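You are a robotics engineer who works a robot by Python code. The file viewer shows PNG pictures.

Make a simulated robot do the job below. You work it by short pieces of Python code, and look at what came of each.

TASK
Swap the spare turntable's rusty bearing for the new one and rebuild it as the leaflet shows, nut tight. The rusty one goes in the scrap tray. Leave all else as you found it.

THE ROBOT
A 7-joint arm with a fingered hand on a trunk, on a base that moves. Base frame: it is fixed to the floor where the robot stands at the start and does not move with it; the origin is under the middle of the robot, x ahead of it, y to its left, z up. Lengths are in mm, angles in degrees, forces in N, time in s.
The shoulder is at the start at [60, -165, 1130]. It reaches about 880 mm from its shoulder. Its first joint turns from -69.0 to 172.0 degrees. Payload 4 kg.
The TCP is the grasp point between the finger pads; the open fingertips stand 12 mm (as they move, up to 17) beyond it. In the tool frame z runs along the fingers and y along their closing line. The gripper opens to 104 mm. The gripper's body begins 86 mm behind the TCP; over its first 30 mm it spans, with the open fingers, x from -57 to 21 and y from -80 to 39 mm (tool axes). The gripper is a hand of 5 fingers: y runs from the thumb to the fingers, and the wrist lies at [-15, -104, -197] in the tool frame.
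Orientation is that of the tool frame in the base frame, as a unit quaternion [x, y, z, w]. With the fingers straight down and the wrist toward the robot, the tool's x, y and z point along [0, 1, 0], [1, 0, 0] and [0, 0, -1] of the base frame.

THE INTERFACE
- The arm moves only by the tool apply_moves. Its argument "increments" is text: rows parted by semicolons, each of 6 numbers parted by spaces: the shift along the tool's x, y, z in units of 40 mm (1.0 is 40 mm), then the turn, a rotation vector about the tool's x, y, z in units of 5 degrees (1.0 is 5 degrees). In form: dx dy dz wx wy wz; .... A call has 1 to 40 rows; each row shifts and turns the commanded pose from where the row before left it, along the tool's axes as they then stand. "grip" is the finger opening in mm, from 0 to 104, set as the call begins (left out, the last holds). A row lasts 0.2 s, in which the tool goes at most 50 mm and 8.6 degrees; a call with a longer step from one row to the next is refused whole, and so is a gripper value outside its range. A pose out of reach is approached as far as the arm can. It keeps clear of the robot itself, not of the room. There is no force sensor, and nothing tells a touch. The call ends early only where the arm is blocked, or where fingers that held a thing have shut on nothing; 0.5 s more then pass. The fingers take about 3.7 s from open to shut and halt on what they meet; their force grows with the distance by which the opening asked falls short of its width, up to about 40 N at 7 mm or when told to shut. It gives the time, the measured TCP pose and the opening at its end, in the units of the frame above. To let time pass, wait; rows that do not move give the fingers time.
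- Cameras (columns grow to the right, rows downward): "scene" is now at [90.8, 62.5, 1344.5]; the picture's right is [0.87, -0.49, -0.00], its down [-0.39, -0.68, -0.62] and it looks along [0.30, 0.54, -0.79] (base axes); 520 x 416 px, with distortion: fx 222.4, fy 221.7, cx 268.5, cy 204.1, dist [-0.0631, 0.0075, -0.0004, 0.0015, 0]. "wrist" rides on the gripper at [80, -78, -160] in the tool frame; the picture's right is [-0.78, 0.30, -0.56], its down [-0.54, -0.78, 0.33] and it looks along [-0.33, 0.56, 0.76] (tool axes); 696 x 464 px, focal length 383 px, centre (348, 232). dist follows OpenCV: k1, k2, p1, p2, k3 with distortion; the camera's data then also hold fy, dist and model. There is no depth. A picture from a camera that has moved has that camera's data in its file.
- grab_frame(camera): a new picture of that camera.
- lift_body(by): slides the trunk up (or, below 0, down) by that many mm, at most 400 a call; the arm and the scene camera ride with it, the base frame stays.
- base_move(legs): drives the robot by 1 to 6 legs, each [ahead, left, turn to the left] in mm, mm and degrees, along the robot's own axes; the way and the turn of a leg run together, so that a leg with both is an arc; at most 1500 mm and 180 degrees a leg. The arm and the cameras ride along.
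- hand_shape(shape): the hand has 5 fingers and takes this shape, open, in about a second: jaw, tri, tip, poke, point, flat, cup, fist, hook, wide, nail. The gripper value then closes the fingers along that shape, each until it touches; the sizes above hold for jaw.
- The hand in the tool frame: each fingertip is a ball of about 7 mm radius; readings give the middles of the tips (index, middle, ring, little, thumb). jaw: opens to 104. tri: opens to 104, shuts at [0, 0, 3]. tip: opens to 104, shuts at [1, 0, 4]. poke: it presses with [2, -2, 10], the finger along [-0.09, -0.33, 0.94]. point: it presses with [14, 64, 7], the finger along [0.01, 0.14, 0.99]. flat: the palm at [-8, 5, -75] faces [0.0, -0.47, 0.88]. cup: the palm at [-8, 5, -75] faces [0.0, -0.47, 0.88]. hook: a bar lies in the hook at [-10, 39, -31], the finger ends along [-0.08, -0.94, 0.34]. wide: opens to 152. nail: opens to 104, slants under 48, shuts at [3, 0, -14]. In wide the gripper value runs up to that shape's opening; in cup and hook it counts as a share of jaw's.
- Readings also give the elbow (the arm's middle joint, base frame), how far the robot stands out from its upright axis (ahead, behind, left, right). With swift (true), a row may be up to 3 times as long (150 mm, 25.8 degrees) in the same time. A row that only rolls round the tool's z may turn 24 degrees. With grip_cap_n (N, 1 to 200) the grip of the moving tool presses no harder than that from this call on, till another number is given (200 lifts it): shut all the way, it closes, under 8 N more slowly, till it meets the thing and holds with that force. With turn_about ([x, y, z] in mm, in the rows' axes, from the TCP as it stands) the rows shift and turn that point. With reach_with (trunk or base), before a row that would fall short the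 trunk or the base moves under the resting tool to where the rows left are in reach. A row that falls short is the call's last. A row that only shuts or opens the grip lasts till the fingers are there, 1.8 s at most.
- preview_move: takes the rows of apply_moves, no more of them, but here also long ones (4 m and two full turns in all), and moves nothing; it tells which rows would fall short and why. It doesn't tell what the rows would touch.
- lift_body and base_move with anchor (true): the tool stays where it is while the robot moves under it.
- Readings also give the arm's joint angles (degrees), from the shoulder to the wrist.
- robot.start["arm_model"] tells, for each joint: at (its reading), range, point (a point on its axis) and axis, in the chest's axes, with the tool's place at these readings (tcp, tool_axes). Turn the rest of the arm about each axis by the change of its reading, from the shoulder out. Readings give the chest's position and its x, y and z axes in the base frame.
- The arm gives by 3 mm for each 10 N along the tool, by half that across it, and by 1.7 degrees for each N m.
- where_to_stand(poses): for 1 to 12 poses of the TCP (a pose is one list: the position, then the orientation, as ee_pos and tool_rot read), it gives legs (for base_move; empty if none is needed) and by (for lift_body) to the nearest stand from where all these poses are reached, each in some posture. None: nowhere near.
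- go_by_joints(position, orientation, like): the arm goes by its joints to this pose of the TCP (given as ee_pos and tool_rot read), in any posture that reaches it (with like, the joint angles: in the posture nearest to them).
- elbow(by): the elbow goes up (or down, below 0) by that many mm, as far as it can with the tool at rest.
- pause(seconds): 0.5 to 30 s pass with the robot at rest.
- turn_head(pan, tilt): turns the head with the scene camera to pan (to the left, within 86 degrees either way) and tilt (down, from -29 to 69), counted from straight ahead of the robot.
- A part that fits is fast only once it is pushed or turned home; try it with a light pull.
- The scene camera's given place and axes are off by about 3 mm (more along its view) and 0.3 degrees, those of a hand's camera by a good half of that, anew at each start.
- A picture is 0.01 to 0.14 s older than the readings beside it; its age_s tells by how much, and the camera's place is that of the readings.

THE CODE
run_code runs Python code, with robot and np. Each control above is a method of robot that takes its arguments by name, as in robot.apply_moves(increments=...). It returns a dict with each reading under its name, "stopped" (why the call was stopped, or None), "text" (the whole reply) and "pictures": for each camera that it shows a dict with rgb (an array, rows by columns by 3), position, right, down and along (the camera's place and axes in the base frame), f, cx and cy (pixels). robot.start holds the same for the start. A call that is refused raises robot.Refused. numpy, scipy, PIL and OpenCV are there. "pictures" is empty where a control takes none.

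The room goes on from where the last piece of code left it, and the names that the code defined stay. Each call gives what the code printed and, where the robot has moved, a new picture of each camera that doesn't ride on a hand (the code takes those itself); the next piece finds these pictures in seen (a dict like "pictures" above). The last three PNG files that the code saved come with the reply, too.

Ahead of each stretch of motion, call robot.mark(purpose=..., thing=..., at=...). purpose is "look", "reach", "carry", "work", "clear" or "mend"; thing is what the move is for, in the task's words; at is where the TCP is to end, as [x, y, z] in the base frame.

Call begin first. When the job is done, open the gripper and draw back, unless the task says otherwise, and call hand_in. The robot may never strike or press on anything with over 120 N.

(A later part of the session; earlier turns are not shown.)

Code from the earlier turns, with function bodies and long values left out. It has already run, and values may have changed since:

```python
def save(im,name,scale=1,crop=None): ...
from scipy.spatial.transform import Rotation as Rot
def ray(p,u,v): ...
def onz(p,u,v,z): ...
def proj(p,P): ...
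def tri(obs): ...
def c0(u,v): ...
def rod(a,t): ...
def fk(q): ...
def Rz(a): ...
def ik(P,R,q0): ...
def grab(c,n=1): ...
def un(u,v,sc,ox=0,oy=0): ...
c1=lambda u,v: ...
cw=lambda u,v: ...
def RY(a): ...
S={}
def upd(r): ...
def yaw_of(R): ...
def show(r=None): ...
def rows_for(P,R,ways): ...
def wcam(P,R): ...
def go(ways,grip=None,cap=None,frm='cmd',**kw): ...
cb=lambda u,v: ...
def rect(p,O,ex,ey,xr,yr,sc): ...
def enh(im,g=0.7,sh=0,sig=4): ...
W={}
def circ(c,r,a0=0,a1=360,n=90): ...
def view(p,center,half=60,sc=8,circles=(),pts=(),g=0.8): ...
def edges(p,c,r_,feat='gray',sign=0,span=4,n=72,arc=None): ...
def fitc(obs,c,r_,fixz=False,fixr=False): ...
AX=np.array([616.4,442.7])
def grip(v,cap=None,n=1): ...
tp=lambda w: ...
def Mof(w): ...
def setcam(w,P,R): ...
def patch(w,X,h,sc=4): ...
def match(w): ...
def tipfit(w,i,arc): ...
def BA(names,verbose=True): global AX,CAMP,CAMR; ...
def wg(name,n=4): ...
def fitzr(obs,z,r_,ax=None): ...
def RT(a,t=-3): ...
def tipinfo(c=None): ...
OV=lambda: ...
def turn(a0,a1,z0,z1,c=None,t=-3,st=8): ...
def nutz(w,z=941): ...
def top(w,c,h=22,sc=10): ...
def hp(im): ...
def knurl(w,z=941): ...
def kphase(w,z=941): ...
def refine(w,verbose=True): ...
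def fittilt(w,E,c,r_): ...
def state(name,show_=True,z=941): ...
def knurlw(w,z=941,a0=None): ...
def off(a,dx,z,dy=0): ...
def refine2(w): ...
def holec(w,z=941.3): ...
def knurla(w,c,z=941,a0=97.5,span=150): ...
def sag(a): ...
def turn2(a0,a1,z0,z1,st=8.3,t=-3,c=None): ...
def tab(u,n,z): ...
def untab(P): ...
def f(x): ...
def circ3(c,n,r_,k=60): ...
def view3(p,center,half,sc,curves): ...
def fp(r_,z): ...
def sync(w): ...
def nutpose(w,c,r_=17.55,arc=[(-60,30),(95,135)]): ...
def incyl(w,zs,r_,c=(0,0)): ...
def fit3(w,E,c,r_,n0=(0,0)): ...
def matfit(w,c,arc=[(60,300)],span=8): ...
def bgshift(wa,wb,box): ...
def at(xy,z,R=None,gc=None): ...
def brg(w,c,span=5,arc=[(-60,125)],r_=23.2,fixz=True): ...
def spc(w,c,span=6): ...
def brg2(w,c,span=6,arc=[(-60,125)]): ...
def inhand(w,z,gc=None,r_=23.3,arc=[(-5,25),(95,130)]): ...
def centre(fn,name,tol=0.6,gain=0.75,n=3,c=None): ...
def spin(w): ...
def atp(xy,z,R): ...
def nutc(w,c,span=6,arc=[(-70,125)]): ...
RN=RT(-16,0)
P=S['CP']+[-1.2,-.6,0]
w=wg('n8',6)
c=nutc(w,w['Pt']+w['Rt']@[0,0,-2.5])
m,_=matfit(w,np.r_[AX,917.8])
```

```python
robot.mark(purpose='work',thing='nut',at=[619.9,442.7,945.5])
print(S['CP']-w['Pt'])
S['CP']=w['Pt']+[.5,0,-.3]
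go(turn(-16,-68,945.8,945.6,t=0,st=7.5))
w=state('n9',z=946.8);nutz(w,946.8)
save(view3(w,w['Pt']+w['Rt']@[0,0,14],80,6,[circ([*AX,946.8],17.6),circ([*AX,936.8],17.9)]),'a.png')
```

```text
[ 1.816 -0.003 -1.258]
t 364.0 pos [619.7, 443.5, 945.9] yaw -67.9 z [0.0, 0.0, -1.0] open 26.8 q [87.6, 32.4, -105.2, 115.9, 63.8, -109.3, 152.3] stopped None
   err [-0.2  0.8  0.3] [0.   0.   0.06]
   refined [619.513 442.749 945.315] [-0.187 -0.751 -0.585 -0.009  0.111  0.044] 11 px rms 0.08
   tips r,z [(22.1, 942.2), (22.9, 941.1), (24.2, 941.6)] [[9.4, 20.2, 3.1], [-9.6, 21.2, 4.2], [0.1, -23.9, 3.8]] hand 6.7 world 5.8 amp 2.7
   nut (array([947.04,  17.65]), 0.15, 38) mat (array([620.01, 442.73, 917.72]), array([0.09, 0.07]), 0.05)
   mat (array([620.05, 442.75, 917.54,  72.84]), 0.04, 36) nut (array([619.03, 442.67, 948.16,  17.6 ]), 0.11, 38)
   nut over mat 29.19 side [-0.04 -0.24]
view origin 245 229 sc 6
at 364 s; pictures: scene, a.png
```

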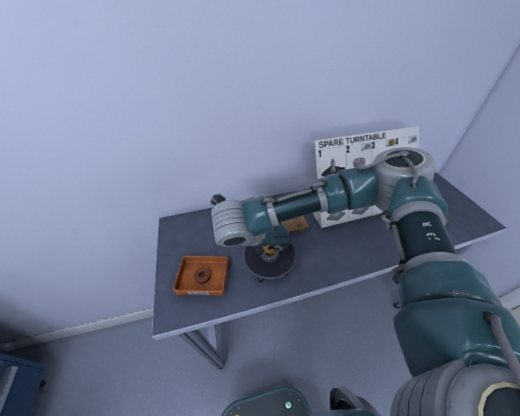

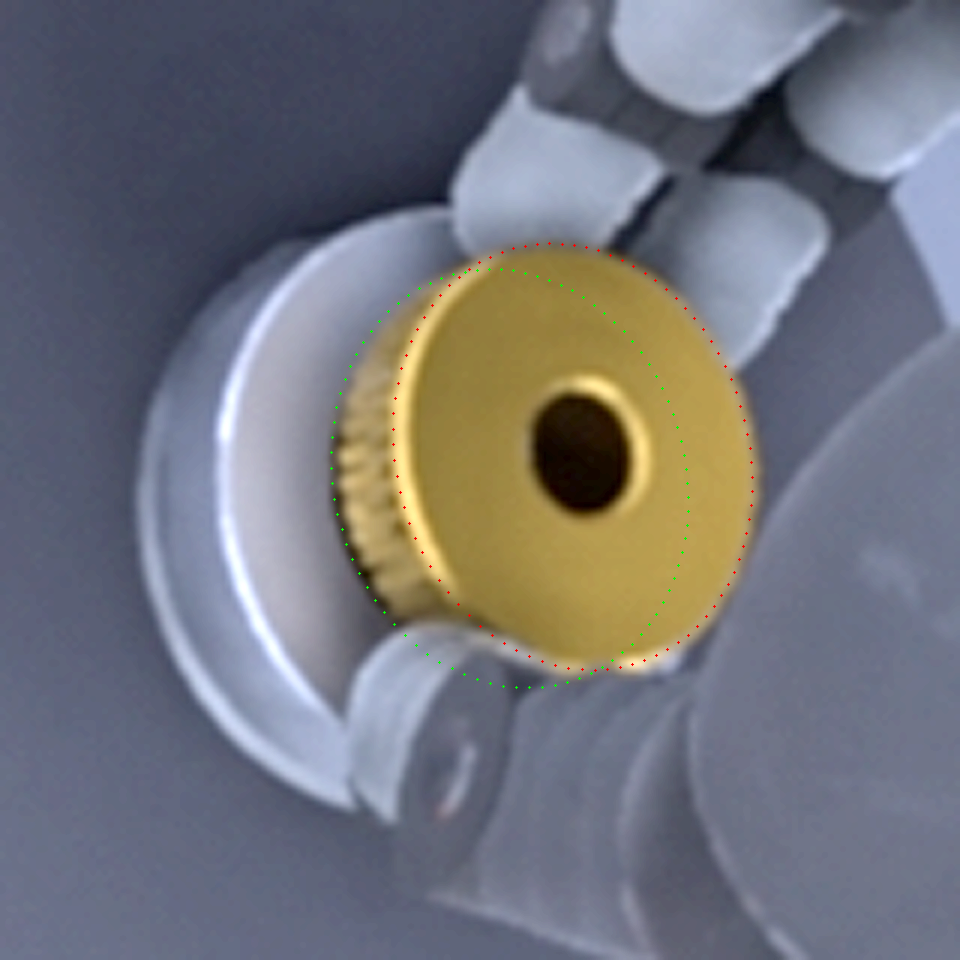

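```python
def roll(a0,a1,st=14.5,**kw):
    n=int(np.ceil(abs(a1-a0)/st));d=-(a1-a0)/n/5
    r=upd(robot.apply_moves(increments='; '.join(['0 0 0 0 0 %.5f'%d]*n),**kw))
    S['CR']=S['CR']@Rot.from_euler('z',-(a1-a0),degrees=True).as_matrix();show()
    print('   err',(S['P']-S['CP']).round(1),np.degrees(Rot.from_matrix(S['R']@S['CR'].T).as_rotvec()).round(2))
    if r['stopped']:print(r['text'])
    return r
print(np.abs(RT(-68,0)@Rot.from_euler('z',-290,degrees=True).as_matrix()-RT(222,0)).max())
MC=np.r_[AX+[.05,0],917.6]
def relstate(name,z):
    w=wg(name,4);w['Pt'],w['Rt']=w['P'],w['R']
    c=MC.copy()
    for sp in (12,4):
        x=fitc([(w,edges(w,c,72.84,'gray',1,sp,n=144,arc=[(70,300)]))],c,72.84,fixr=True);c=x[0][:3]
    w['Pt']=w['P']+MC-c;setcam(w,w['Pt'],w['Rt'])
    nz=fitzr([(w,edges(w,[*AX,z],17.6,'yellow',-1,5,arc=[(-60,125)]))],z,17.6)
    print('   true',w['Pt'],'d',w['Pt']-S['CP'],x[1:],'nut',nz,w['tips'][[0,1,4]].tolist());w['nz']=nz[0][0]
    return w
def nview(w,z,sc=6): return view3(w,[*AX,z-10],80,sc,[circ([*AX,z],17.6),circ([*AX,930.8],25.5)])
sync(w)
grip(50,12)
w=relstate('n10',946.8)
roll(-68,222)
w=relstate('n11',946.8)
save(np.hstack([nview(W['n10'],946.8,4),nview(w,946.8,4)]),'a.png')
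```

```text
2.220446049250313e-16
t 365.6 pos [618.8, 442.7, 943.9] yaw -67.7 z [0.0, 0.0, -1.0] open 50.2 q [87.6, 32.3, -105.2, 115.9, 63.7, -109.2, 152.1] stopped None
   tips [[8.0, 32.0, 4.2], [-9.0, 31.7, 3.4], [-24.6, -7.5, -56.2], [-37.6, -8.2, -63.5], [-0.3, -32.7, 3.4]] err [-0.7 -0.  -1.4]
   true [619.167 443.223 944.63 ] d [-0.345  0.474 -0.685] (0.06, 79) nut (array([946.89,  17.67]), 0.07, 37) [[8.0, 32.0, 4.2], [-9.0, 31.7, 3.4], [-0.3, -32.7, 3.4]]
t 370.1 pos [618.9, 443.1, 943.7] yaw -137.8 z [0.005, -0.004, -1.0] open 50.0 q [93.2, 25.5, -111.6, 90.3, 106.3, -104.7, -159.0] stopped None
   err [-0.6  0.4 -1.6] [-0.25 -0.26  0.22]
   true [619.247 444.173 944.93 ] d [-0.265  1.424 -0.385] (0.06, 78) nut (array([947.1 ,  17.75]), 0.13, 38) [[8.0, 32.0, 4.2], [-9.0, 31.7, 3.4], [-0.3, -32.7, 3.4]]
view origin 253 228 sc 4
view origin 253 226 sc 4
at 370 s; pictures: scene, a.png
```

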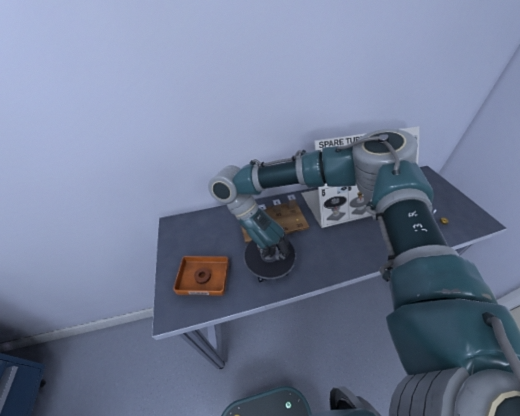

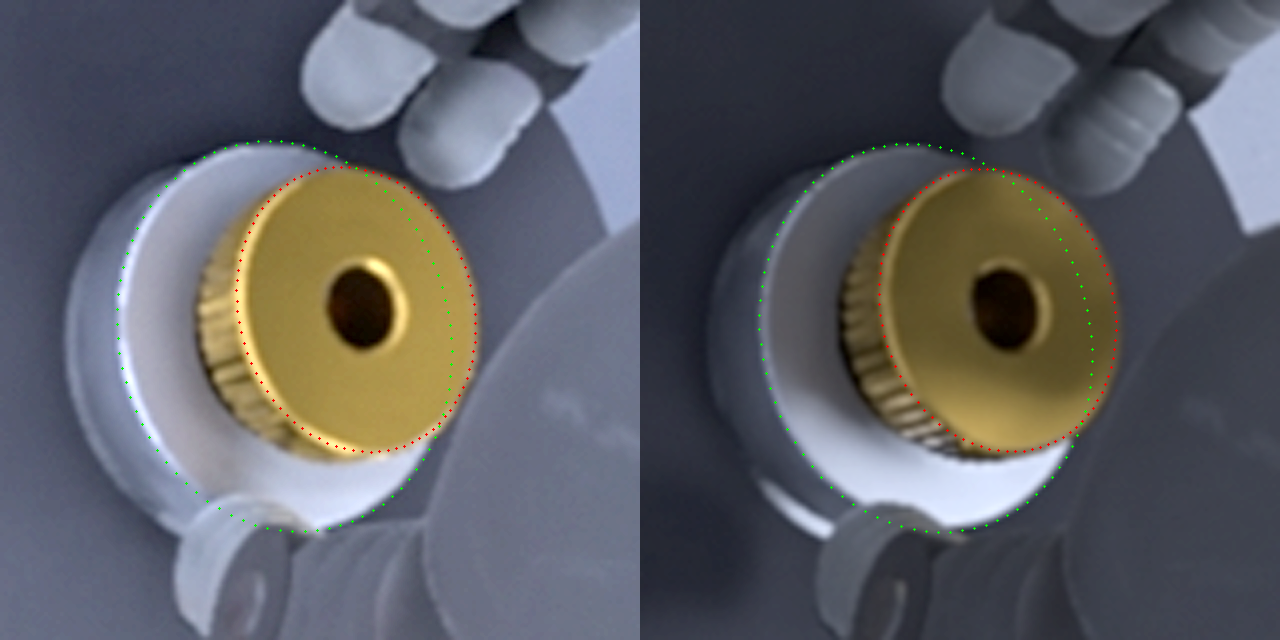

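```python
go([(S['CP']+[.5,-1.0,.7],RT(222,0),1.5)])
grip(0,8)
w=relstate('n12',946.8)
C0=S['CP'].copy();print(C0)
def stroke(P0,P1,a0,a1,t=0,st=8.3):
    n=int(np.ceil(abs(a1-a0)/st));return [(np.array(P0)+(np.array(P1)-P0)*i/n,RT(a0+(a1-a0)*i/n,t),30,8.5) for i in range(1,n+1)]
go(stroke(C0,[620.0,442.4,944.6],222,-68))
w=relstate('n13',945.8)
save(np.hstack([nview(W['n12'],946.8,4),nview(w,945.8,4)]),'a.png')
```

```text
t 370.7 pos [621.0, 441.7, 945.2] yaw -138.0 z [0.004, -0.003, -1.0] open 50.0 q [93.3, 25.8, -111.5, 91.0, 106.4, -104.6, -158.4] stopped None
   err [ 1.  -0.  -0.8] [-0.15 -0.21  0.02]
t 372.4 pos [619.4, 441.8, 945.4] yaw -138.0 z [0.004, -0.003, -1.0] open 28.4 q [93.4, 25.8, -111.5, 90.9, 106.5, -104.7, -158.4] stopped None
   tips [[8.2, 19.8, 4.2], [-9.1, 20.5, 4.1], [-25.4, -6.8, -59.7], [-36.1, -8.5, -65.8], [0.3, -24.5, 2.9]] err [-0.6  0.1 -0.6]
   true [619.997 442.523 945.77 ] d [-0.015  0.774 -0.245] (0.06, 78) nut (array([947.31,  17.64]), 0.23, 38) [[8.2, 19.8, 4.2], [-9.1, 20.5, 4.1], [0.3, -24.5, 2.9]]
[620.013 441.749 946.015]
t 379.9 pos [619.7, 443.5, 944.8] yaw -68.1 z [0.002, -0.001, -1.0] open 29.8 q [91.3, 31.4, -109.6, 115.9, 66.3, -106.2, 153.9] stopped None
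   err [-0.3  1.1  0.2] [-0.05 -0.1  -0.09]
   true [620.237 443.263 944.33 ] d [ 0.237  0.863 -0.27 ] (0.05, 76) nut (array([945.69,  17.64]), 0.14, 38) [[8.2, 19.8, 4.2], [-9.1, 20.5, 4.1], [-0.7, -24.8, 3.8]]
view origin 250 228 sc 4
view origin 250 229 sc 4
at 380 s; pictures: scene, a.png
```

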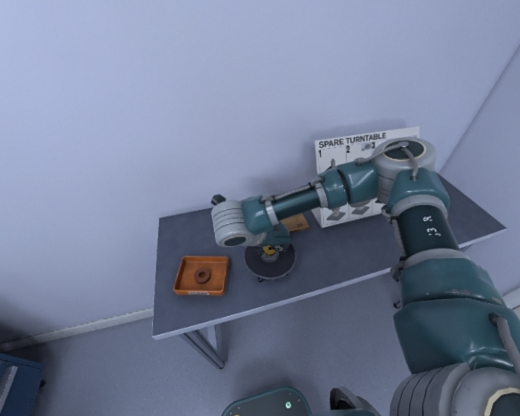

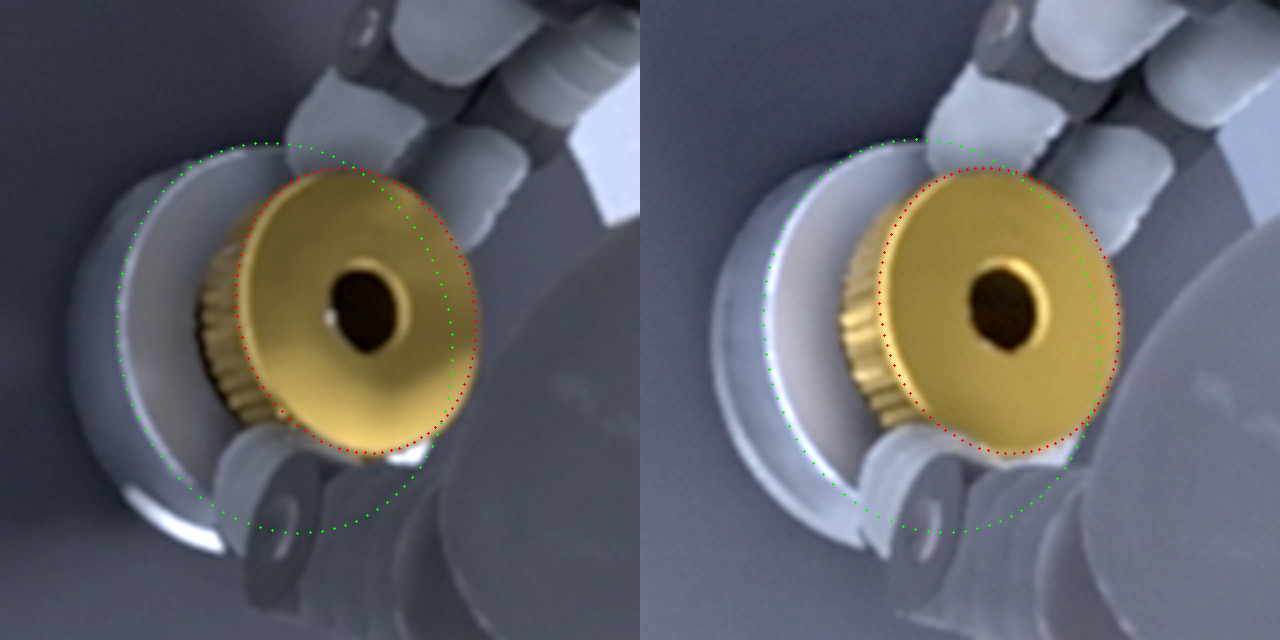

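```python
grip(46,12)
roll(-68,222)
w=relstate('n14',945.7)
d=np.r_[AX,945.0]-w['Pt'];print(d)
go([(S['CP']+d*.7,RT(222,0),2)])
grip(0,9)
w=relstate('n15',945.7)
C0=S['CP'].copy();print(C0)
go(stroke(C0,[619.9,442.1,944.3],222,-68))
w=relstate('n16',944.5)
save(np.hstack([nview(W['n15'],945.7,4),nview(w,944.5,4)]),'a.png')
```

```text
t 381.4 pos [620.8, 441.2, 945.1] yaw -68.0 z [0.004, -0.0, -1.0] open 45.9 q [91.2, 31.3, -109.5, 115.9, 66.3, -106.4, 153.8] stopped None
   tips [[8.6, 29.0, 4.2], [-9.7, 29.7, 3.3], [-25.5, -5.8, -56.9], [-35.7, -8.3, -63.9], [-0.4, -30.6, 3.3]] err [ 0.8 -1.2  0.5]
t 386.1 pos [620.7, 442.5, 945.7] yaw -138.0 z [0.002, -0.004, -1.0] open 46.0 q [94.0, 25.6, -112.4, 90.9, 106.9, -104.1, -158.6] stopped None
   err [0.7 0.1 1.1] [-0.2  -0.11 -0.04]
   true [620.497 443.063 945.58 ] d [0.497 0.663 0.98 ] (0.06, 77) nut (array([945.94,  17.74]), 0.13, 38) [[8.6, 29.0, 4.2], [-9.7, 29.7, 3.3], [-0.4, -30.6, 3.3]]
[-0.58 -0.37 -0.58]
t 386.6 pos [619.8, 442.4, 942.6] yaw -138.1 z [0.005, -0.002, -1.0] open 46.0 q [93.8, 25.6, -112.4, 90.9, 106.9, -103.9, -158.3] stopped None
   err [ 0.2  0.3 -1.6] [-0.09 -0.31 -0.14]
t 388.3 pos [619.9, 442.5, 942.6] yaw -138.1 z [0.005, -0.002, -1.0] open 30.0 q [93.8, 25.5, -112.4, 90.9, 106.9, -103.9, -158.4] stopped None
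   tips [[9.0, 19.5, 3.9], [-8.8, 19.5, 3.5], [-24.3, -7.6, -60.3], [-36.1, -7.6, -65.0], [-0.1, -25.6, 3.4]] err [ 0.3  0.4 -1.6]
   true [620.467 442.423 943.81 ] d [ 0.873  0.282 -0.384] (0.06, 75) nut (array([946.04,  17.66]), 0.19, 38) [[9.0, 19.5, 3.9], [-8.8, 19.5, 3.5], [-0.1, -25.6, 3.4]]
[619.594 442.141 944.194]
t 395.8 pos [619.9, 442.8, 942.7] yaw -68.1 z [0.002, 0.004, -1.0] open 29.4 q [90.9, 31.4, -109.1, 116.3, 66.0, -106.9, 154.4] stopped None
   err [ 0.   0.7 -1.6] [ 0.2  -0.1  -0.09]
   true [620.647 442.243 943.9  ] d [ 0.747  0.143 -0.4  ] (0.05, 78) nut (array([944.45,  17.65]), 0.15, 38) [[9.0, 19.5, 3.9], [-8.9, 20.3, 4.0], [0.3, -23.8, 2.6]]
view origin 250 229 sc 4
view origin 248 228 sc 4
at 396 s; pictures: scene, a.png
```

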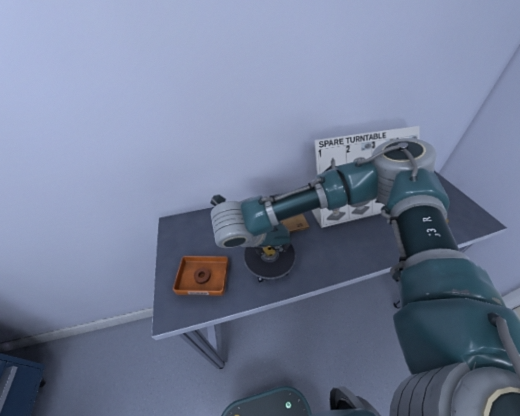

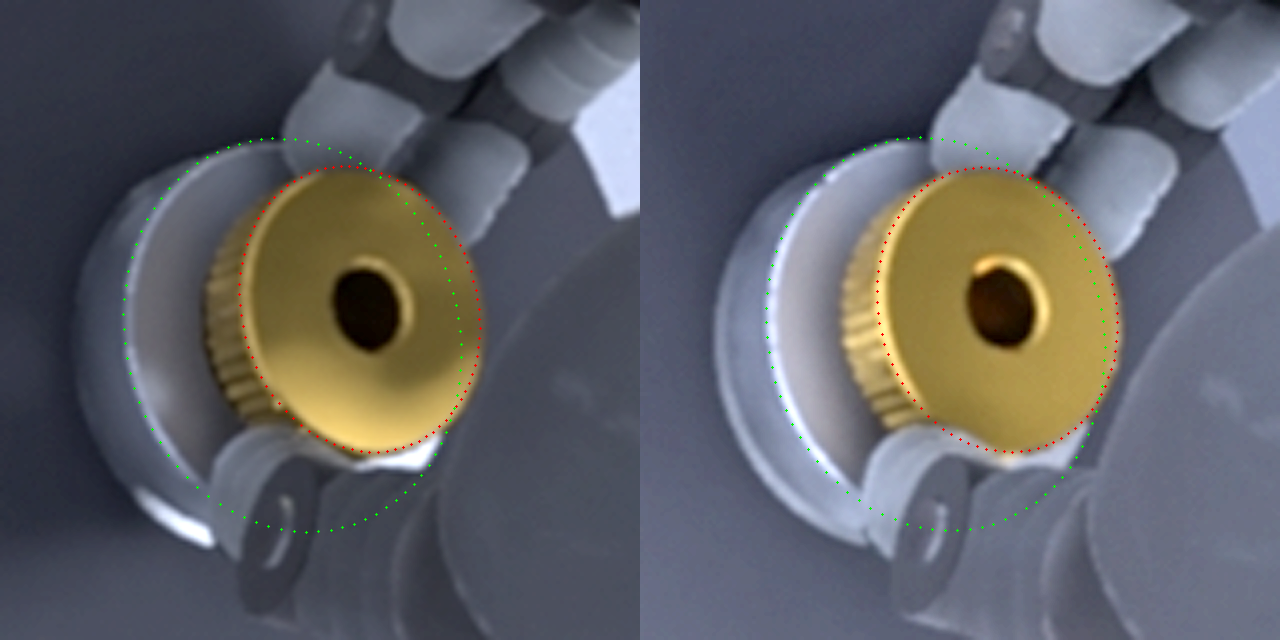

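```python
grip(46,12)
roll(-68,222)
w=relstate('n17',944.5)
d=np.r_[AX,944.0]-w['Pt'];print(d)
if np.linalg.norm(d)>1.5: go([(S['CP']+d*.5,RT(222,0),2)])
grip(0,9)
w=relstate('n18',944.5)
C0=S['CP'].copy();print(C0)
go(stroke(C0,[619.6,442.2,943.7],222,-68))
w=relstate('n19',943.3)
save(np.hstack([nview(W['n18'],944.5,4),nview(w,943.3,4)]),'a.png')
```

```text
t 397.3 pos [618.6, 440.9, 944.4] yaw -68.1 z [0.001, 0.002, -1.0] open 45.4 q [90.9, 31.3, -108.9, 116.1, 66.2, -106.9, 154.2] stopped None
   tips [[8.5, 29.9, 3.8], [-9.2, 28.9, 4.8], [-25.1, -4.8, -57.3], [-37.3, -7.6, -64.3], [-0.6, -31.5, 3.2]] err [-1.3 -1.2  0.1]
t 402.0 pos [620.4, 441.4, 945.4] yaw -138.4 z [0.005, -0.002, -1.0] open 45.6 q [93.2, 25.7, -111.5, 90.7, 106.5, -104.8, -158.2] stopped None
   err [ 0.5 -0.7  1.1] [-0.09 -0.31 -0.39]
   true [620.617 442.673 945.68 ] d [0.717 0.573 1.38 ] (0.05, 75) nut (array([945.04,  17.66]), 0.18, 38) [[8.5, 29.9, 3.8], [-9.2, 28.9, 4.8], [-0.6, -31.5, 3.2]]
[-0.7   0.02 -1.68]
t 402.5 pos [620.6, 443.1, 943.4] yaw -138.5 z [0.006, -0.003, -1.0] open 45.6 q [93.1, 25.7, -111.5, 90.5, 106.5, -104.7, -158.1] stopped None
   err [ 1.1  1.  -0.1] [-0.19 -0.36 -0.55]
t 404.2 pos [620.2, 443.0, 943.1] yaw -138.5 z [0.006, -0.003, -1.0] open 30.0 q [93.1, 25.7, -111.5, 90.5, 106.5, -104.7, -158.0] stopped None
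   tips [[9.4, 19.8, 3.8], [-8.8, 21.6, 3.5], [-24.8, -7.1, -62.6], [-36.7, -7.6, -67.4], [0.6, -24.3, 3.6]] err [ 0.7  0.9 -0.4]
   true [620.317 443.003 944.24 ] d [0.767 0.893 0.78 ] (0.06, 78) nut (array([945.07,  17.58]), 0.27, 38) [[9.4, 19.8, 3.8], [-8.8, 21.6, 3.5], [0.6, -24.3, 3.6]]
[619.55 442.11 943.46]
t 411.7 pos [620.4, 441.8, 943.9] yaw -68.3 z [-0.001, 0.003, -1.0] open 27.7 q [91.2, 31.3, -109.5, 115.9, 66.4, -106.2, 154.4] stopped None
   err [ 0.8 -0.4  0.2] [ 0.15  0.05 -0.35]
   true [619.757 442.573 943.51 ] d [ 0.157  0.373 -0.19 ] (0.06, 78) nut (array([943.44,  17.5 ]), 0.2, 38) [[9.4, 19.8, 3.8], [-8.8, 21.6, 3.5], [1.3, -23.5, 3.5]]
view origin 250 229 sc 4
view origin 249 228 sc 4
at 412 s; pictures: scene, a.png
```

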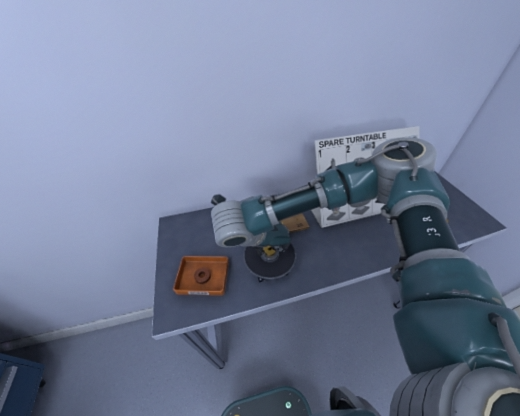

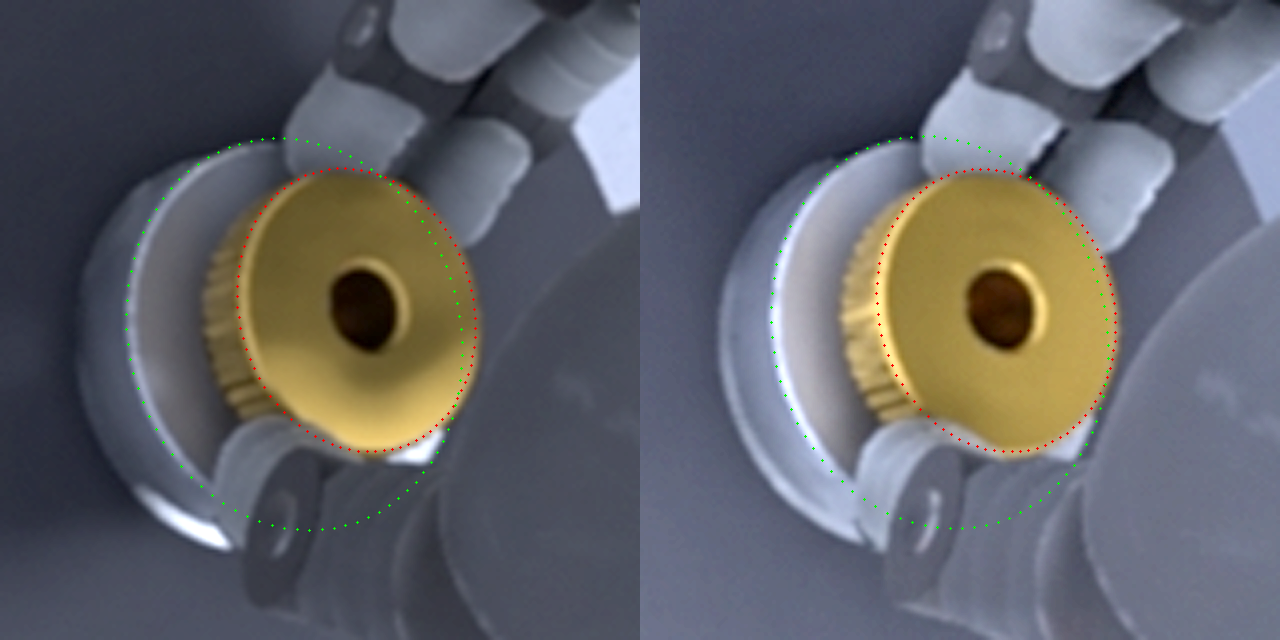

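```python
grip(46,12)
roll(-68,222)
w=relstate('n20',943.3)
d=np.r_[AX,943.2]-w['Pt'];print(d)
go([(S['CP']+d*.5,RT(222,-2.2),2)])
grip(0,10)
w=relstate('n21',943.3)
C0=S['CP'].copy();print(C0)
go(stroke(C0,[619.7,442.3,942.9],222,-68,t=-2.2))
w=relstate('n22',942.1)
save(np.hstack([nview(W['n21'],943.3,4),nview(w,942.1,4)]),'a.png')
```

```text
t 413.3 pos [620.4, 442.2, 944.3] yaw -68.2 z [-0.001, 0.003, -1.0] open 44.7 q [91.2, 31.3, -109.4, 115.8, 66.3, -106.2, 154.1] stopped None
   tips [[9.0, 30.0, 4.0], [-9.6, 30.0, 4.2], [-25.5, -8.3, -56.3], [-36.0, -7.7, -61.6], [-1.0, -30.9, 3.0]] err [0.8 0.  0.6]
t 417.9 pos [619.7, 442.1, 944.3] yaw -138.3 z [-0.001, -0.003, -1.0] open 44.8 q [93.4, 25.7, -111.8, 90.7, 106.6, -104.2, -158.5] stopped None
   err [ 0.1 -0.1  0.6] [-0.16  0.05 -0.29]
   true [619.447 442.883 944.5  ] d [-0.153  0.683  0.8  ] (0.06, 78) nut (array([943.79,  17.65]), 0.18, 38) [[9.0, 30.0, 4.0], [-9.6, 30.0, 4.2], [-1.0, -30.9, 3.0]]
[ 0.47 -0.19 -1.3 ]
t 418.5 pos [619.4, 442.3, 943.8] yaw -138.4 z [0.034, -0.021, -0.999] open 44.8 q [94.1, 24.0, -113.4, 88.7, 108.4, -105.1, -159.0] stopped None
   err [-0.4  0.2  0.8] [ 0.05 -0.1  -0.39]
t 420.0 pos [619.2, 442.3, 944.0] yaw -138.5 z [0.034, -0.021, -0.999] open 27.7 q [94.0, 24.0, -113.5, 88.7, 108.4, -105.1, -159.0] stopped None
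   tips [[10.6, 20.7, 4.2], [-8.6, 21.3, 4.4], [-24.6, -6.9, -61.0], [-35.8, -7.9, -67.6], [-0.6, -23.0, 3.3]] err [-0.6  0.2  1. ]
   true [619.507 443.263 943.31 ] d [-0.328  1.158  0.26 ] (0.05, 74) nut (array([943.91,  17.5 ]), 0.2, 37) [[10.6, 20.7, 4.2], [-8.6, 21.3, 4.4], [-0.6, -23.0, 3.3]]
[619.835 442.105 943.05 ]
t 427.5 pos [619.5, 441.9, 942.5] yaw -68.3 z [0.033, 0.021, -0.999] open 26.0 q [91.5, 29.4, -111.0, 115.2, 66.3, -107.3, 155.6] stopped None
   err [-0.2 -0.4 -0.4] [-0.08 -0.13 -0.35]
   true [619.517 442.413 942.52 ] d [-0.183  0.113 -0.38 ] (0.05, 77) nut (array([943.03,  17.37]), 0.16, 37) [[8.5, 20.3, 4.3], [-7.6, 20.4, 4.3], [-0.6, -23.0, 3.3]]
view origin 249 228 sc 4
view origin 248 228 sc 4
at 428 s; pictures: scene, a.png
```

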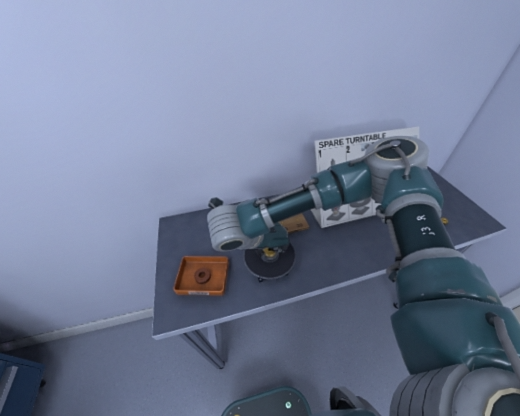

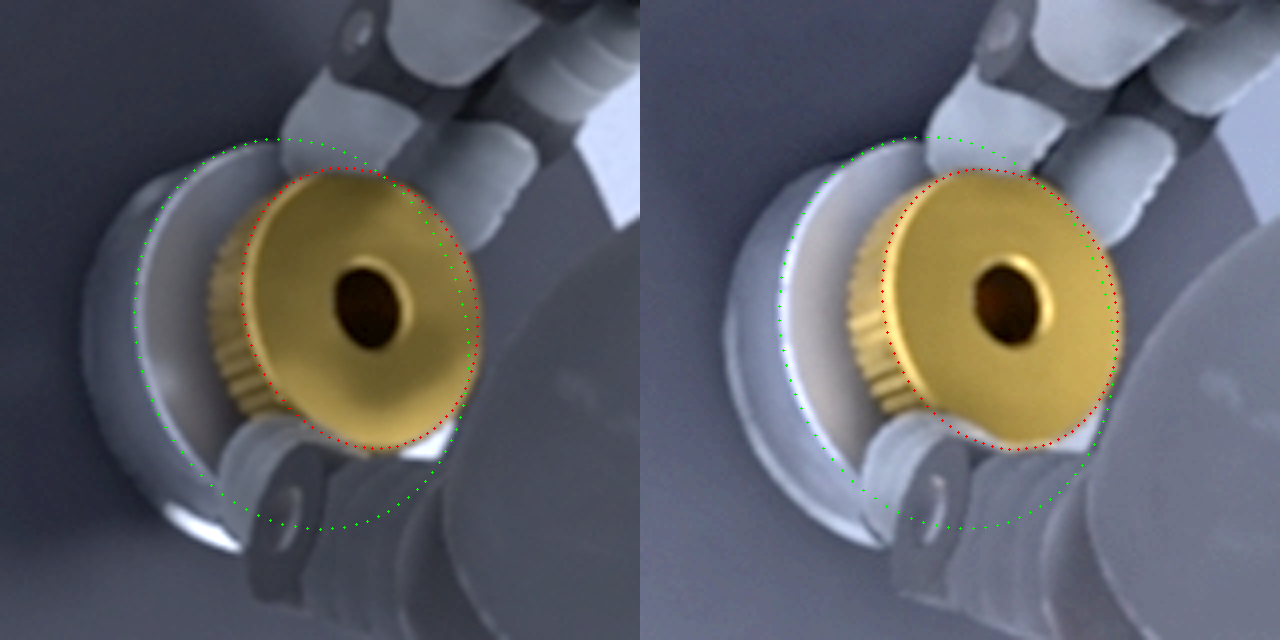

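```python
grip(46,12)
w=relstate('n23',942.2);nutz(w,942.2)
def remeasure(k,z):
    w=dict(W[k]);w['Pt'],w['Rt']=w['P'],w['R'];setcam(w,w['P'],w['R']);c=MC.copy()
    for sp in (12,4):
        x=fitc([(w,edges(w,c,72.84,'gray',1,sp,n=144,arc=[(70,300)]))],c,72.84,fixr=True);c=x[0][:3]
    w['Pt']=w['P']+MC-c;setcam(w,w['Pt'],w['Rt'])
    print(k,w['Pt'],fitzr([(w,edges(w,[*AX,z],17.6,'yellow',-1,5,arc=[(-60,125)]))],z,17.6));return w
for k in ['w4','w5','w25','w33']: remeasure(k,941.3)
go(stroke(S['CP'].copy(),[620.0,441.9,942.5],-68,222,t=-3))
w=relstate('n24',942.2)
save(np.hstack([nview(W['n23'],942.2,4),nview(w,942.2,4)]),'a.png')
```

```text
t 429.0 pos [619.2, 442.1, 942.9] yaw -68.3 z [0.033, 0.021, -0.999] open 45.9 q [91.4, 29.4, -110.8, 115.1, 66.3, -107.3, 155.5] stopped None
   tips [[8.2, 30.9, 4.1], [-8.5, 30.0, 3.9], [-24.9, -7.1, -56.1], [-37.4, -8.1, -63.8], [0.1, -32.0, 2.8]] err [-0.5 -0.2  0. ]
   true [619.167 442.743 942.88 ] d [-0.533  0.443 -0.02 ] (0.05, 76) nut (array([942.72,  17.65]), 0.09, 37) [[8.2, 30.9, 4.1], [-8.5, 30.0, 3.9], [0.1, -32.0, 2.8]]
   mat (array([619.95, 442.68, 917.65,  72.84]), 0.05, 36) nut (array([620.97, 442.78, 941.61,  17.6 ]), 0.08, 37)
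   nut over mat 25.31 side [0.03 0.23]
w4 [616.707 442.893 984.76 ] (array([940.95,  17.63]), 0.12, 37)
w5 [616.257 441.813 947.99 ] (array([941.38,  17.75]), 0.07, 37)
w25 [625.717 438.533 942.98 ] (array([941.4 ,  17.38]), 0.15, 37)
w33 [618.427 440.503 958.77 ] (array([942.17,  17.06]), 0.22, 37)
t 436.7 pos [620.7, 441.6, 943.6] yaw -138.5 z [0.052, -0.029, -0.998] open 45.7 q [92.5, 23.8, -111.9, 87.9, 107.4, -106.9, -158.6] stopped None
   err [ 0.7 -0.3  1.1] [ 0.01 -0.48 -0.49]
   true [620.197 443.343 943.01 ] d [0.197 1.443 0.51 ] (0.07, 71) nut (array([942.03,  17.82]), 0.14, 37) [[7.2, 30.5, 4.3], [-8.5, 30.0, 3.9], [0.1, -32.0, 2.8]]
view origin 249 228 sc 4
view origin 249 230 sc 4
at 437 s; pictures: scene, a.png
```

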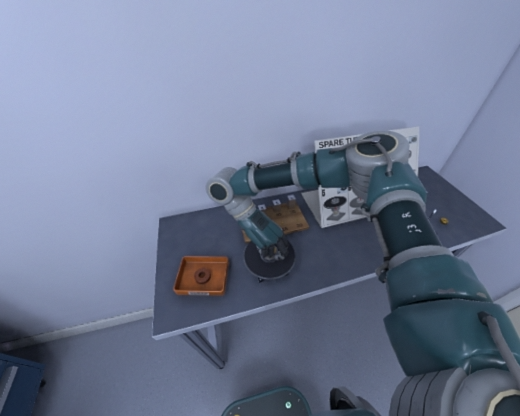

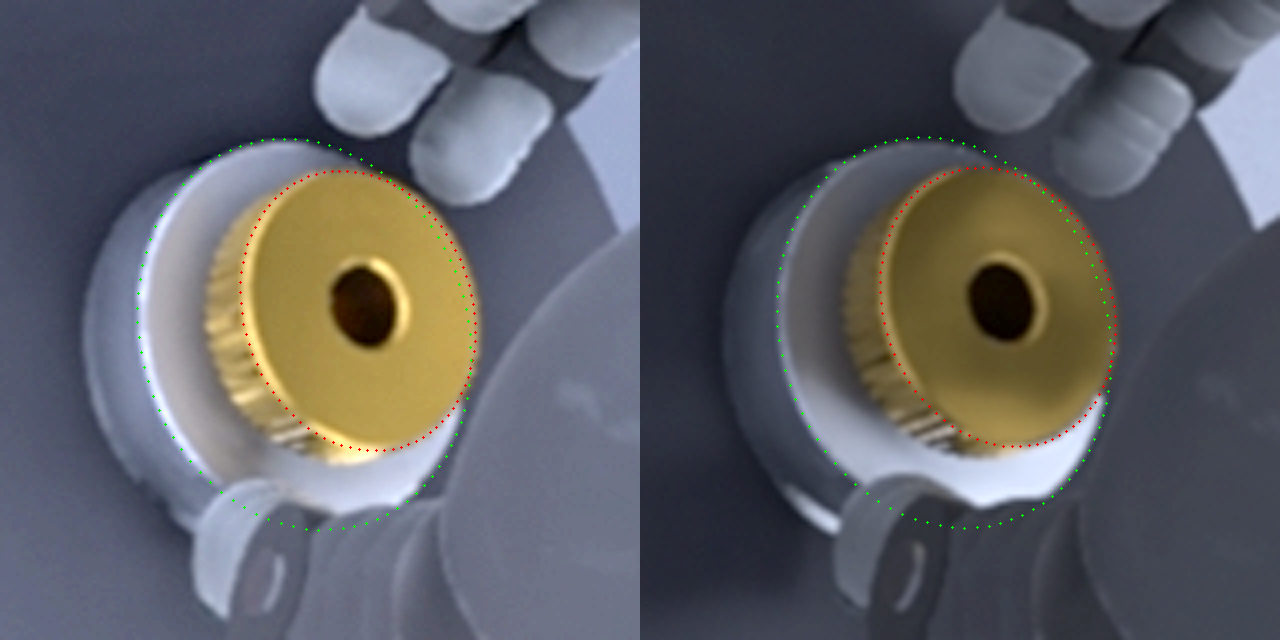

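```python
grip(0,11)
w=relstate('n25',942.3);print(kphase(w,942.3))
C0=S['CP'].copy()
go(stroke(C0,[619.9,442.1,942.3],222,80,t=-3))
w=relstate('n26',941.7);print(kphase(w,941.7))
save(np.hstack([nview(W['n25'],942.3,4),nview(w,941.7,4)]),'a.png')
save(np.vstack([enh(knurl(W['n25'],942.3)),enh(knurl(w,941.7))]),'b.png')
```

```text
t 438.2 pos [620.8, 441.5, 943.4] yaw -138.8 z [0.047, -0.029, -0.998] open 29.0 q [92.4, 23.9, -111.8, 87.9, 107.4, -106.9, -158.5] stopped None
   tips [[9.1, 20.5, 3.7], [-9.8, 20.8, 3.7], [-24.8, -6.3, -59.1], [-36.1, -8.4, -66.6], [0.1, -24.4, 2.7]] err [ 0.8 -0.4  0.9]
   true [619.987 443.053 943.23 ] d [-0.013  1.153  0.73 ] (0.06, 74) nut (array([942.23,  17.64]), 0.22, 37) [[9.1, 20.5, 3.7], [-9.8, 20.8, 3.7], [0.1, -24.4, 2.7]]
hand 0.7 world 4.1 amp 5.3
t 442.3 pos [620.9, 441.6, 943.1] yaw 79.2 z [-0.052, -0.003, -0.999] open 29.0 q [97.1, 59.5, -117.9, 110.8, 115.7, -35.7, -47.3] stopped None
   err [ 1.  -0.5  0.8] [ 0.02  0.   -0.79]
   true [621.087 443.083 942.97 ] d [1.187 0.983 0.67 ] (0.05, 77) nut (array([942.38,  17.41]), 0.28, 37) [[9.1, 20.5, 3.7], [-9.8, 20.8, 3.7], [0.0, -23.3, 2.5]]
hand 6.4 world 2.7 amp 18.6
view origin 248 230 sc 4
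view origin 247 227 sc 4
at 442 s; pictures: scene, a.png, b.png
```

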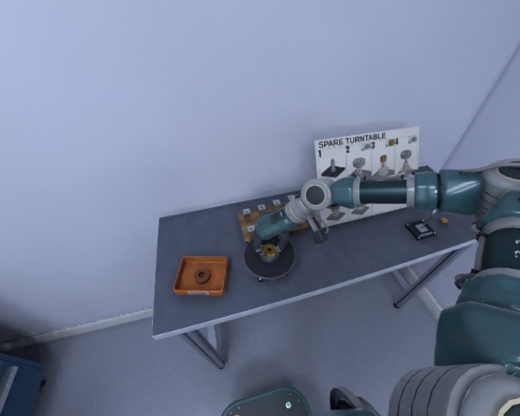

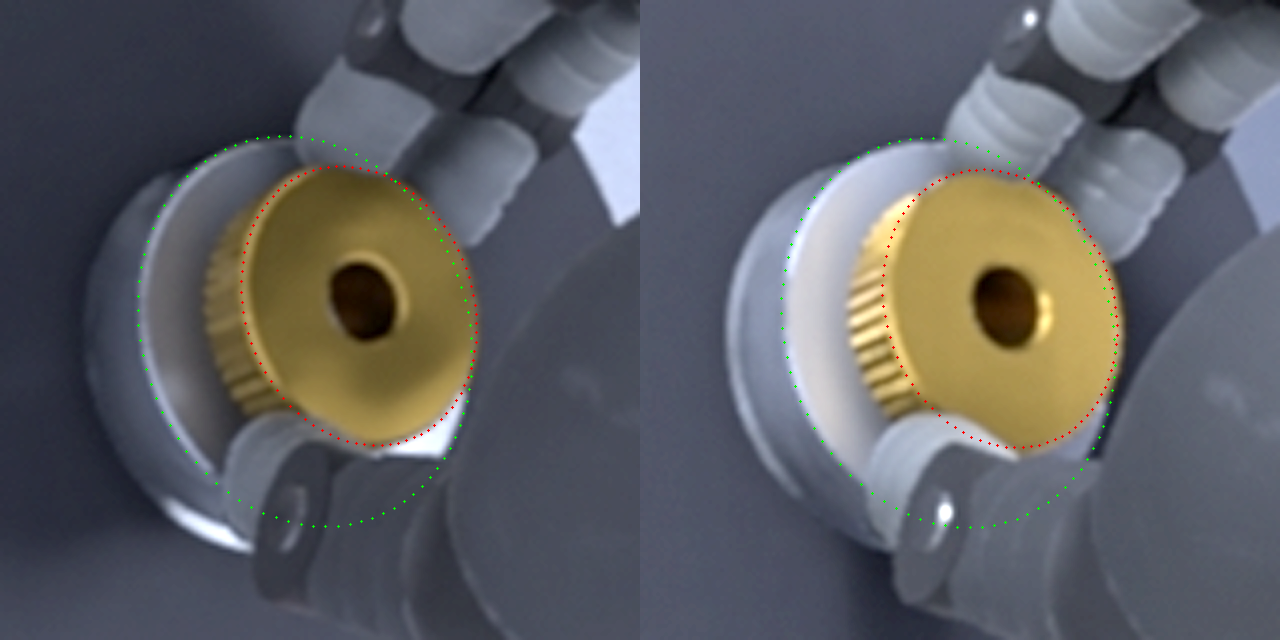

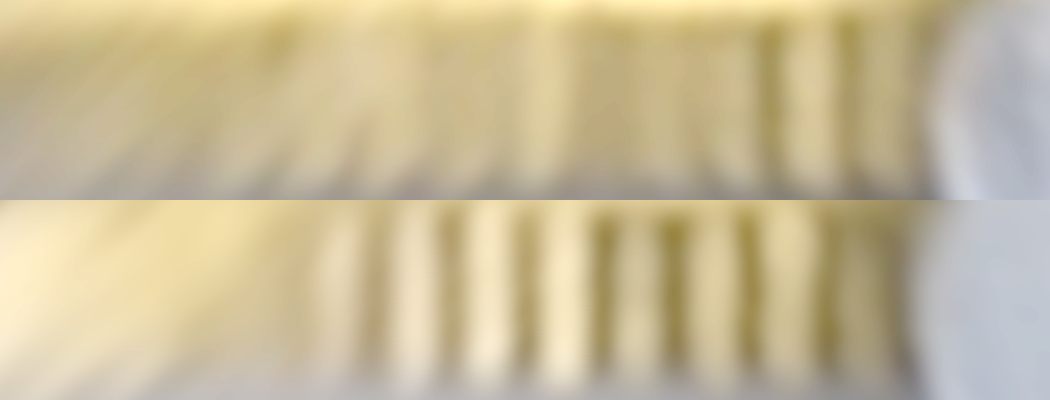

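```python
C0=S['CP'].copy()
go(stroke(C0,C0+[-.4,-.1,-.4],80,20,t=-3))
w=relstate('n27',941.5);print(kphase(w,941.5))
save(np.hstack([nview(W['n26'],941.7,4),nview(w,941.5,4)]),'a.png')
save(np.vstack([enh(knurl(W['n26'],941.7)),enh(knurl(w,941.5))]),'b.png')
```

```text
t 444.4 pos [619.6, 440.2, 943.0] yaw 19.6 z [-0.029, 0.046, -0.999] open 28.1 q [86.9, 60.8, -109.0, 130.8, 35.4, -55.1, 70.0] stopped None
   err [ 0.1 -1.8  1.1] [ 0.13 -0.04 -0.38]
   true [620.617 442.173 942.45 ] d [1.117 0.173 0.55 ] (0.07, 77) nut (array([942.27,  17.4 ]), 0.3, 37) [[9.1, 20.5, 3.7], [-9.8, 20.8, 3.7], [-1.8, -23.2, 3.4]]
hand 0.7 world 4.9 amp 16.7
view origin 247 227 sc 4
view origin 248 228 sc 4
at 444 s; pictures: scene, a.png, b.png
```

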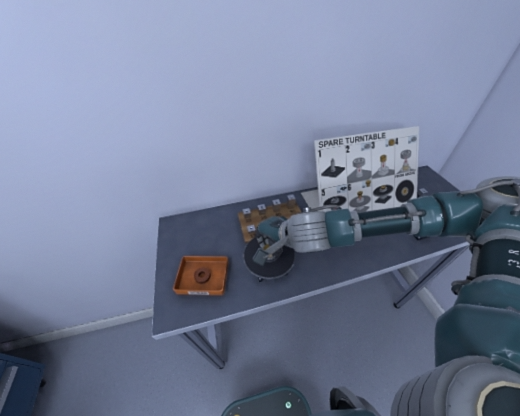

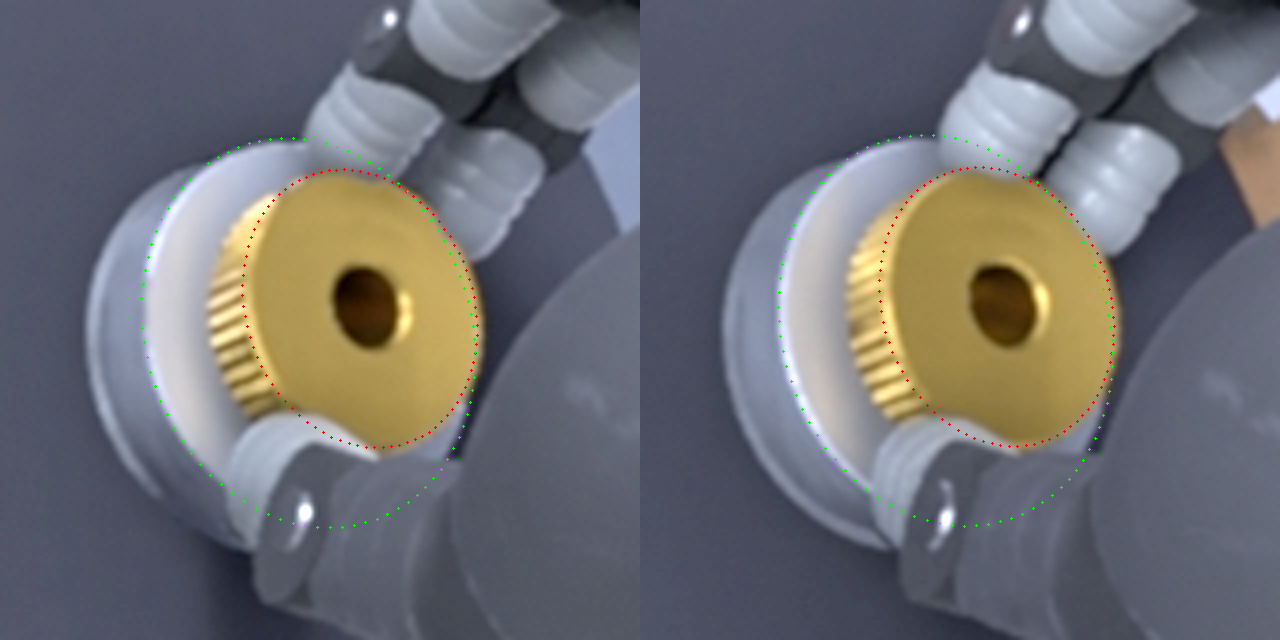

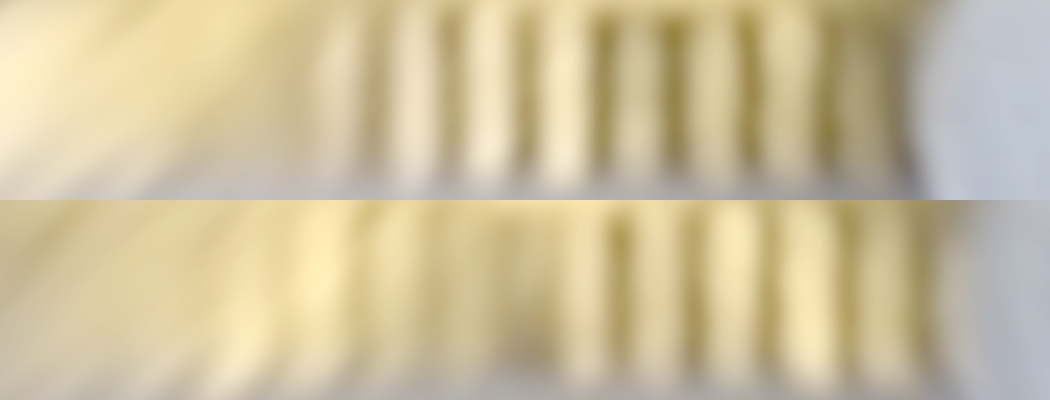

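```python
C0=S['CP'].copy()
go(stroke(C0,C0+[-.2,.2,-.1],20,-13.75,t=-3))
w=relstate('n28',941.4);print(kphase(w,941.4))
save(np.hstack([nview(W['n27'],941.5,4),nview(w,941.4,4)]),'a.png')
save(np.vstack([enh(knurl(W['n27'],941.5)),enh(knurl(w,941.4))]),'b.png')
```

```text
t 445.8 pos [620.2, 442.0, 943.1] yaw -14.3 z [0.004, 0.052, -0.999] open 28.5 q [82.4, 49.0, -104.1, 131.5, 33.4, -87.5, 104.0] stopped None
   err [ 0.9 -0.2  1.3] [-0.02 -0.24 -0.51]
   true [621.107 442.603 942.51 ] d [1.807 0.403 0.71 ] (0.06, 76) nut (array([942.12,  17.45]), 0.25, 37) [[9.3, 20.9, 2.9], [-9.0, 19.8, 4.3], [-3.8, -22.8, 2.9]]
hand 5.6 world 6.0 amp 7.2
view origin 248 228 sc 4
view origin 246 228 sc 4
at 446 s; pictures: scene, a.png, b.png
```

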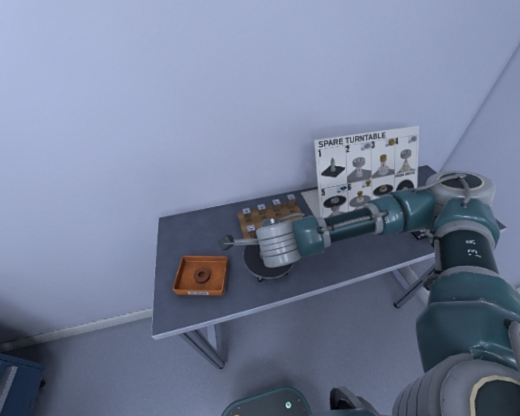

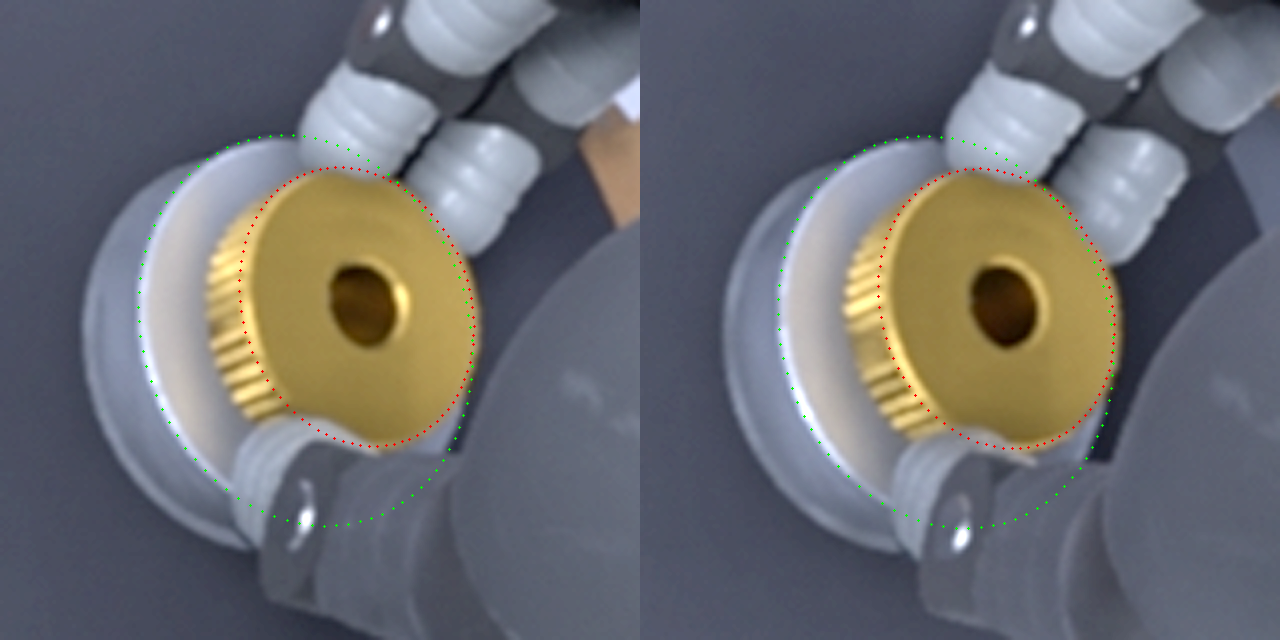

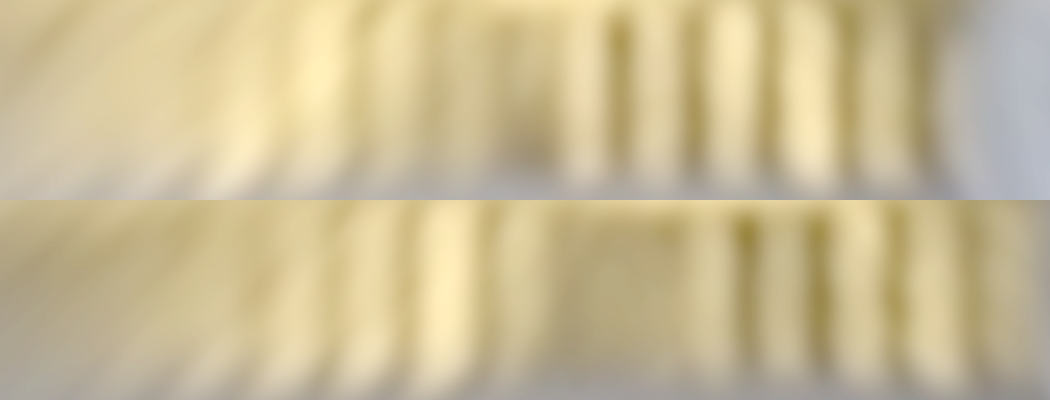

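```python
grip(43,12)
w=relstate('n29',941.3);print(kphase(w,941.3));nutz(w,941.3)
w=state('n30',z=941.3);hc=holec(w);print(hc)
save(nview(w,941.3,6),'a.png')
save(knurla(w,hc[0],941.3),'b.png')
```

```text
t 447.3 pos [618.4, 443.0, 943.4] yaw -14.3 z [0.004, 0.052, -0.999] open 42.2 q [82.5, 48.9, -104.1, 131.4, 33.4, -87.6, 104.1] stopped None
   tips [[8.0, 28.1, 3.8], [-8.8, 28.4, 4.7], [-24.9, -7.1, -56.8], [-35.6, -8.8, -63.1], [-0.5, -30.5, 2.9]] err [-0.9  0.8  1.6]
   true [619.817 442.783 943.09 ] d [0.517 0.583 1.29 ] (0.06, 76) nut (array([942.59,  17.35]), 0.14, 37) [[8.0, 28.1, 3.8], [-8.8, 28.4, 4.7], [-0.5, -30.5, 2.9]]
hand 6.4 world 6.8 amp 7.9
   mat (array([619.97, 442.7 , 917.6 ,  72.84]), 0.05, 35) nut (array([621.05, 443.76, 940.47,  17.6 ]), 0.09, 37)
   nut over mat 24.89 side [ 0.05 -0.05]
   refined [619.273 442.25  943.217] [ 0.873 -0.75  -0.183  0.022 -0.034  0.021] 8 px rms 0.16
   tips r,z [(29.1, 940.9), (29.3, 940.1), (30.7, 938.7)] [[8.0, 28.1, 3.8], [-8.8, 28.4, 4.7], [-0.5, -30.5, 2.9]] hand 6.5 world 6.9 amp 8.2
   nut (array([941.84,  17.38]), 0.11, 37) mat (array([619.45, 442.16, 917.71]), array([-0.02, -0.08]), 0.05)
(array([619.615, 442.037]), np.float64(5.147128503066239))
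view origin 248 230 sc 6
at 447 s; pictures: scene, a.png, b.png
```

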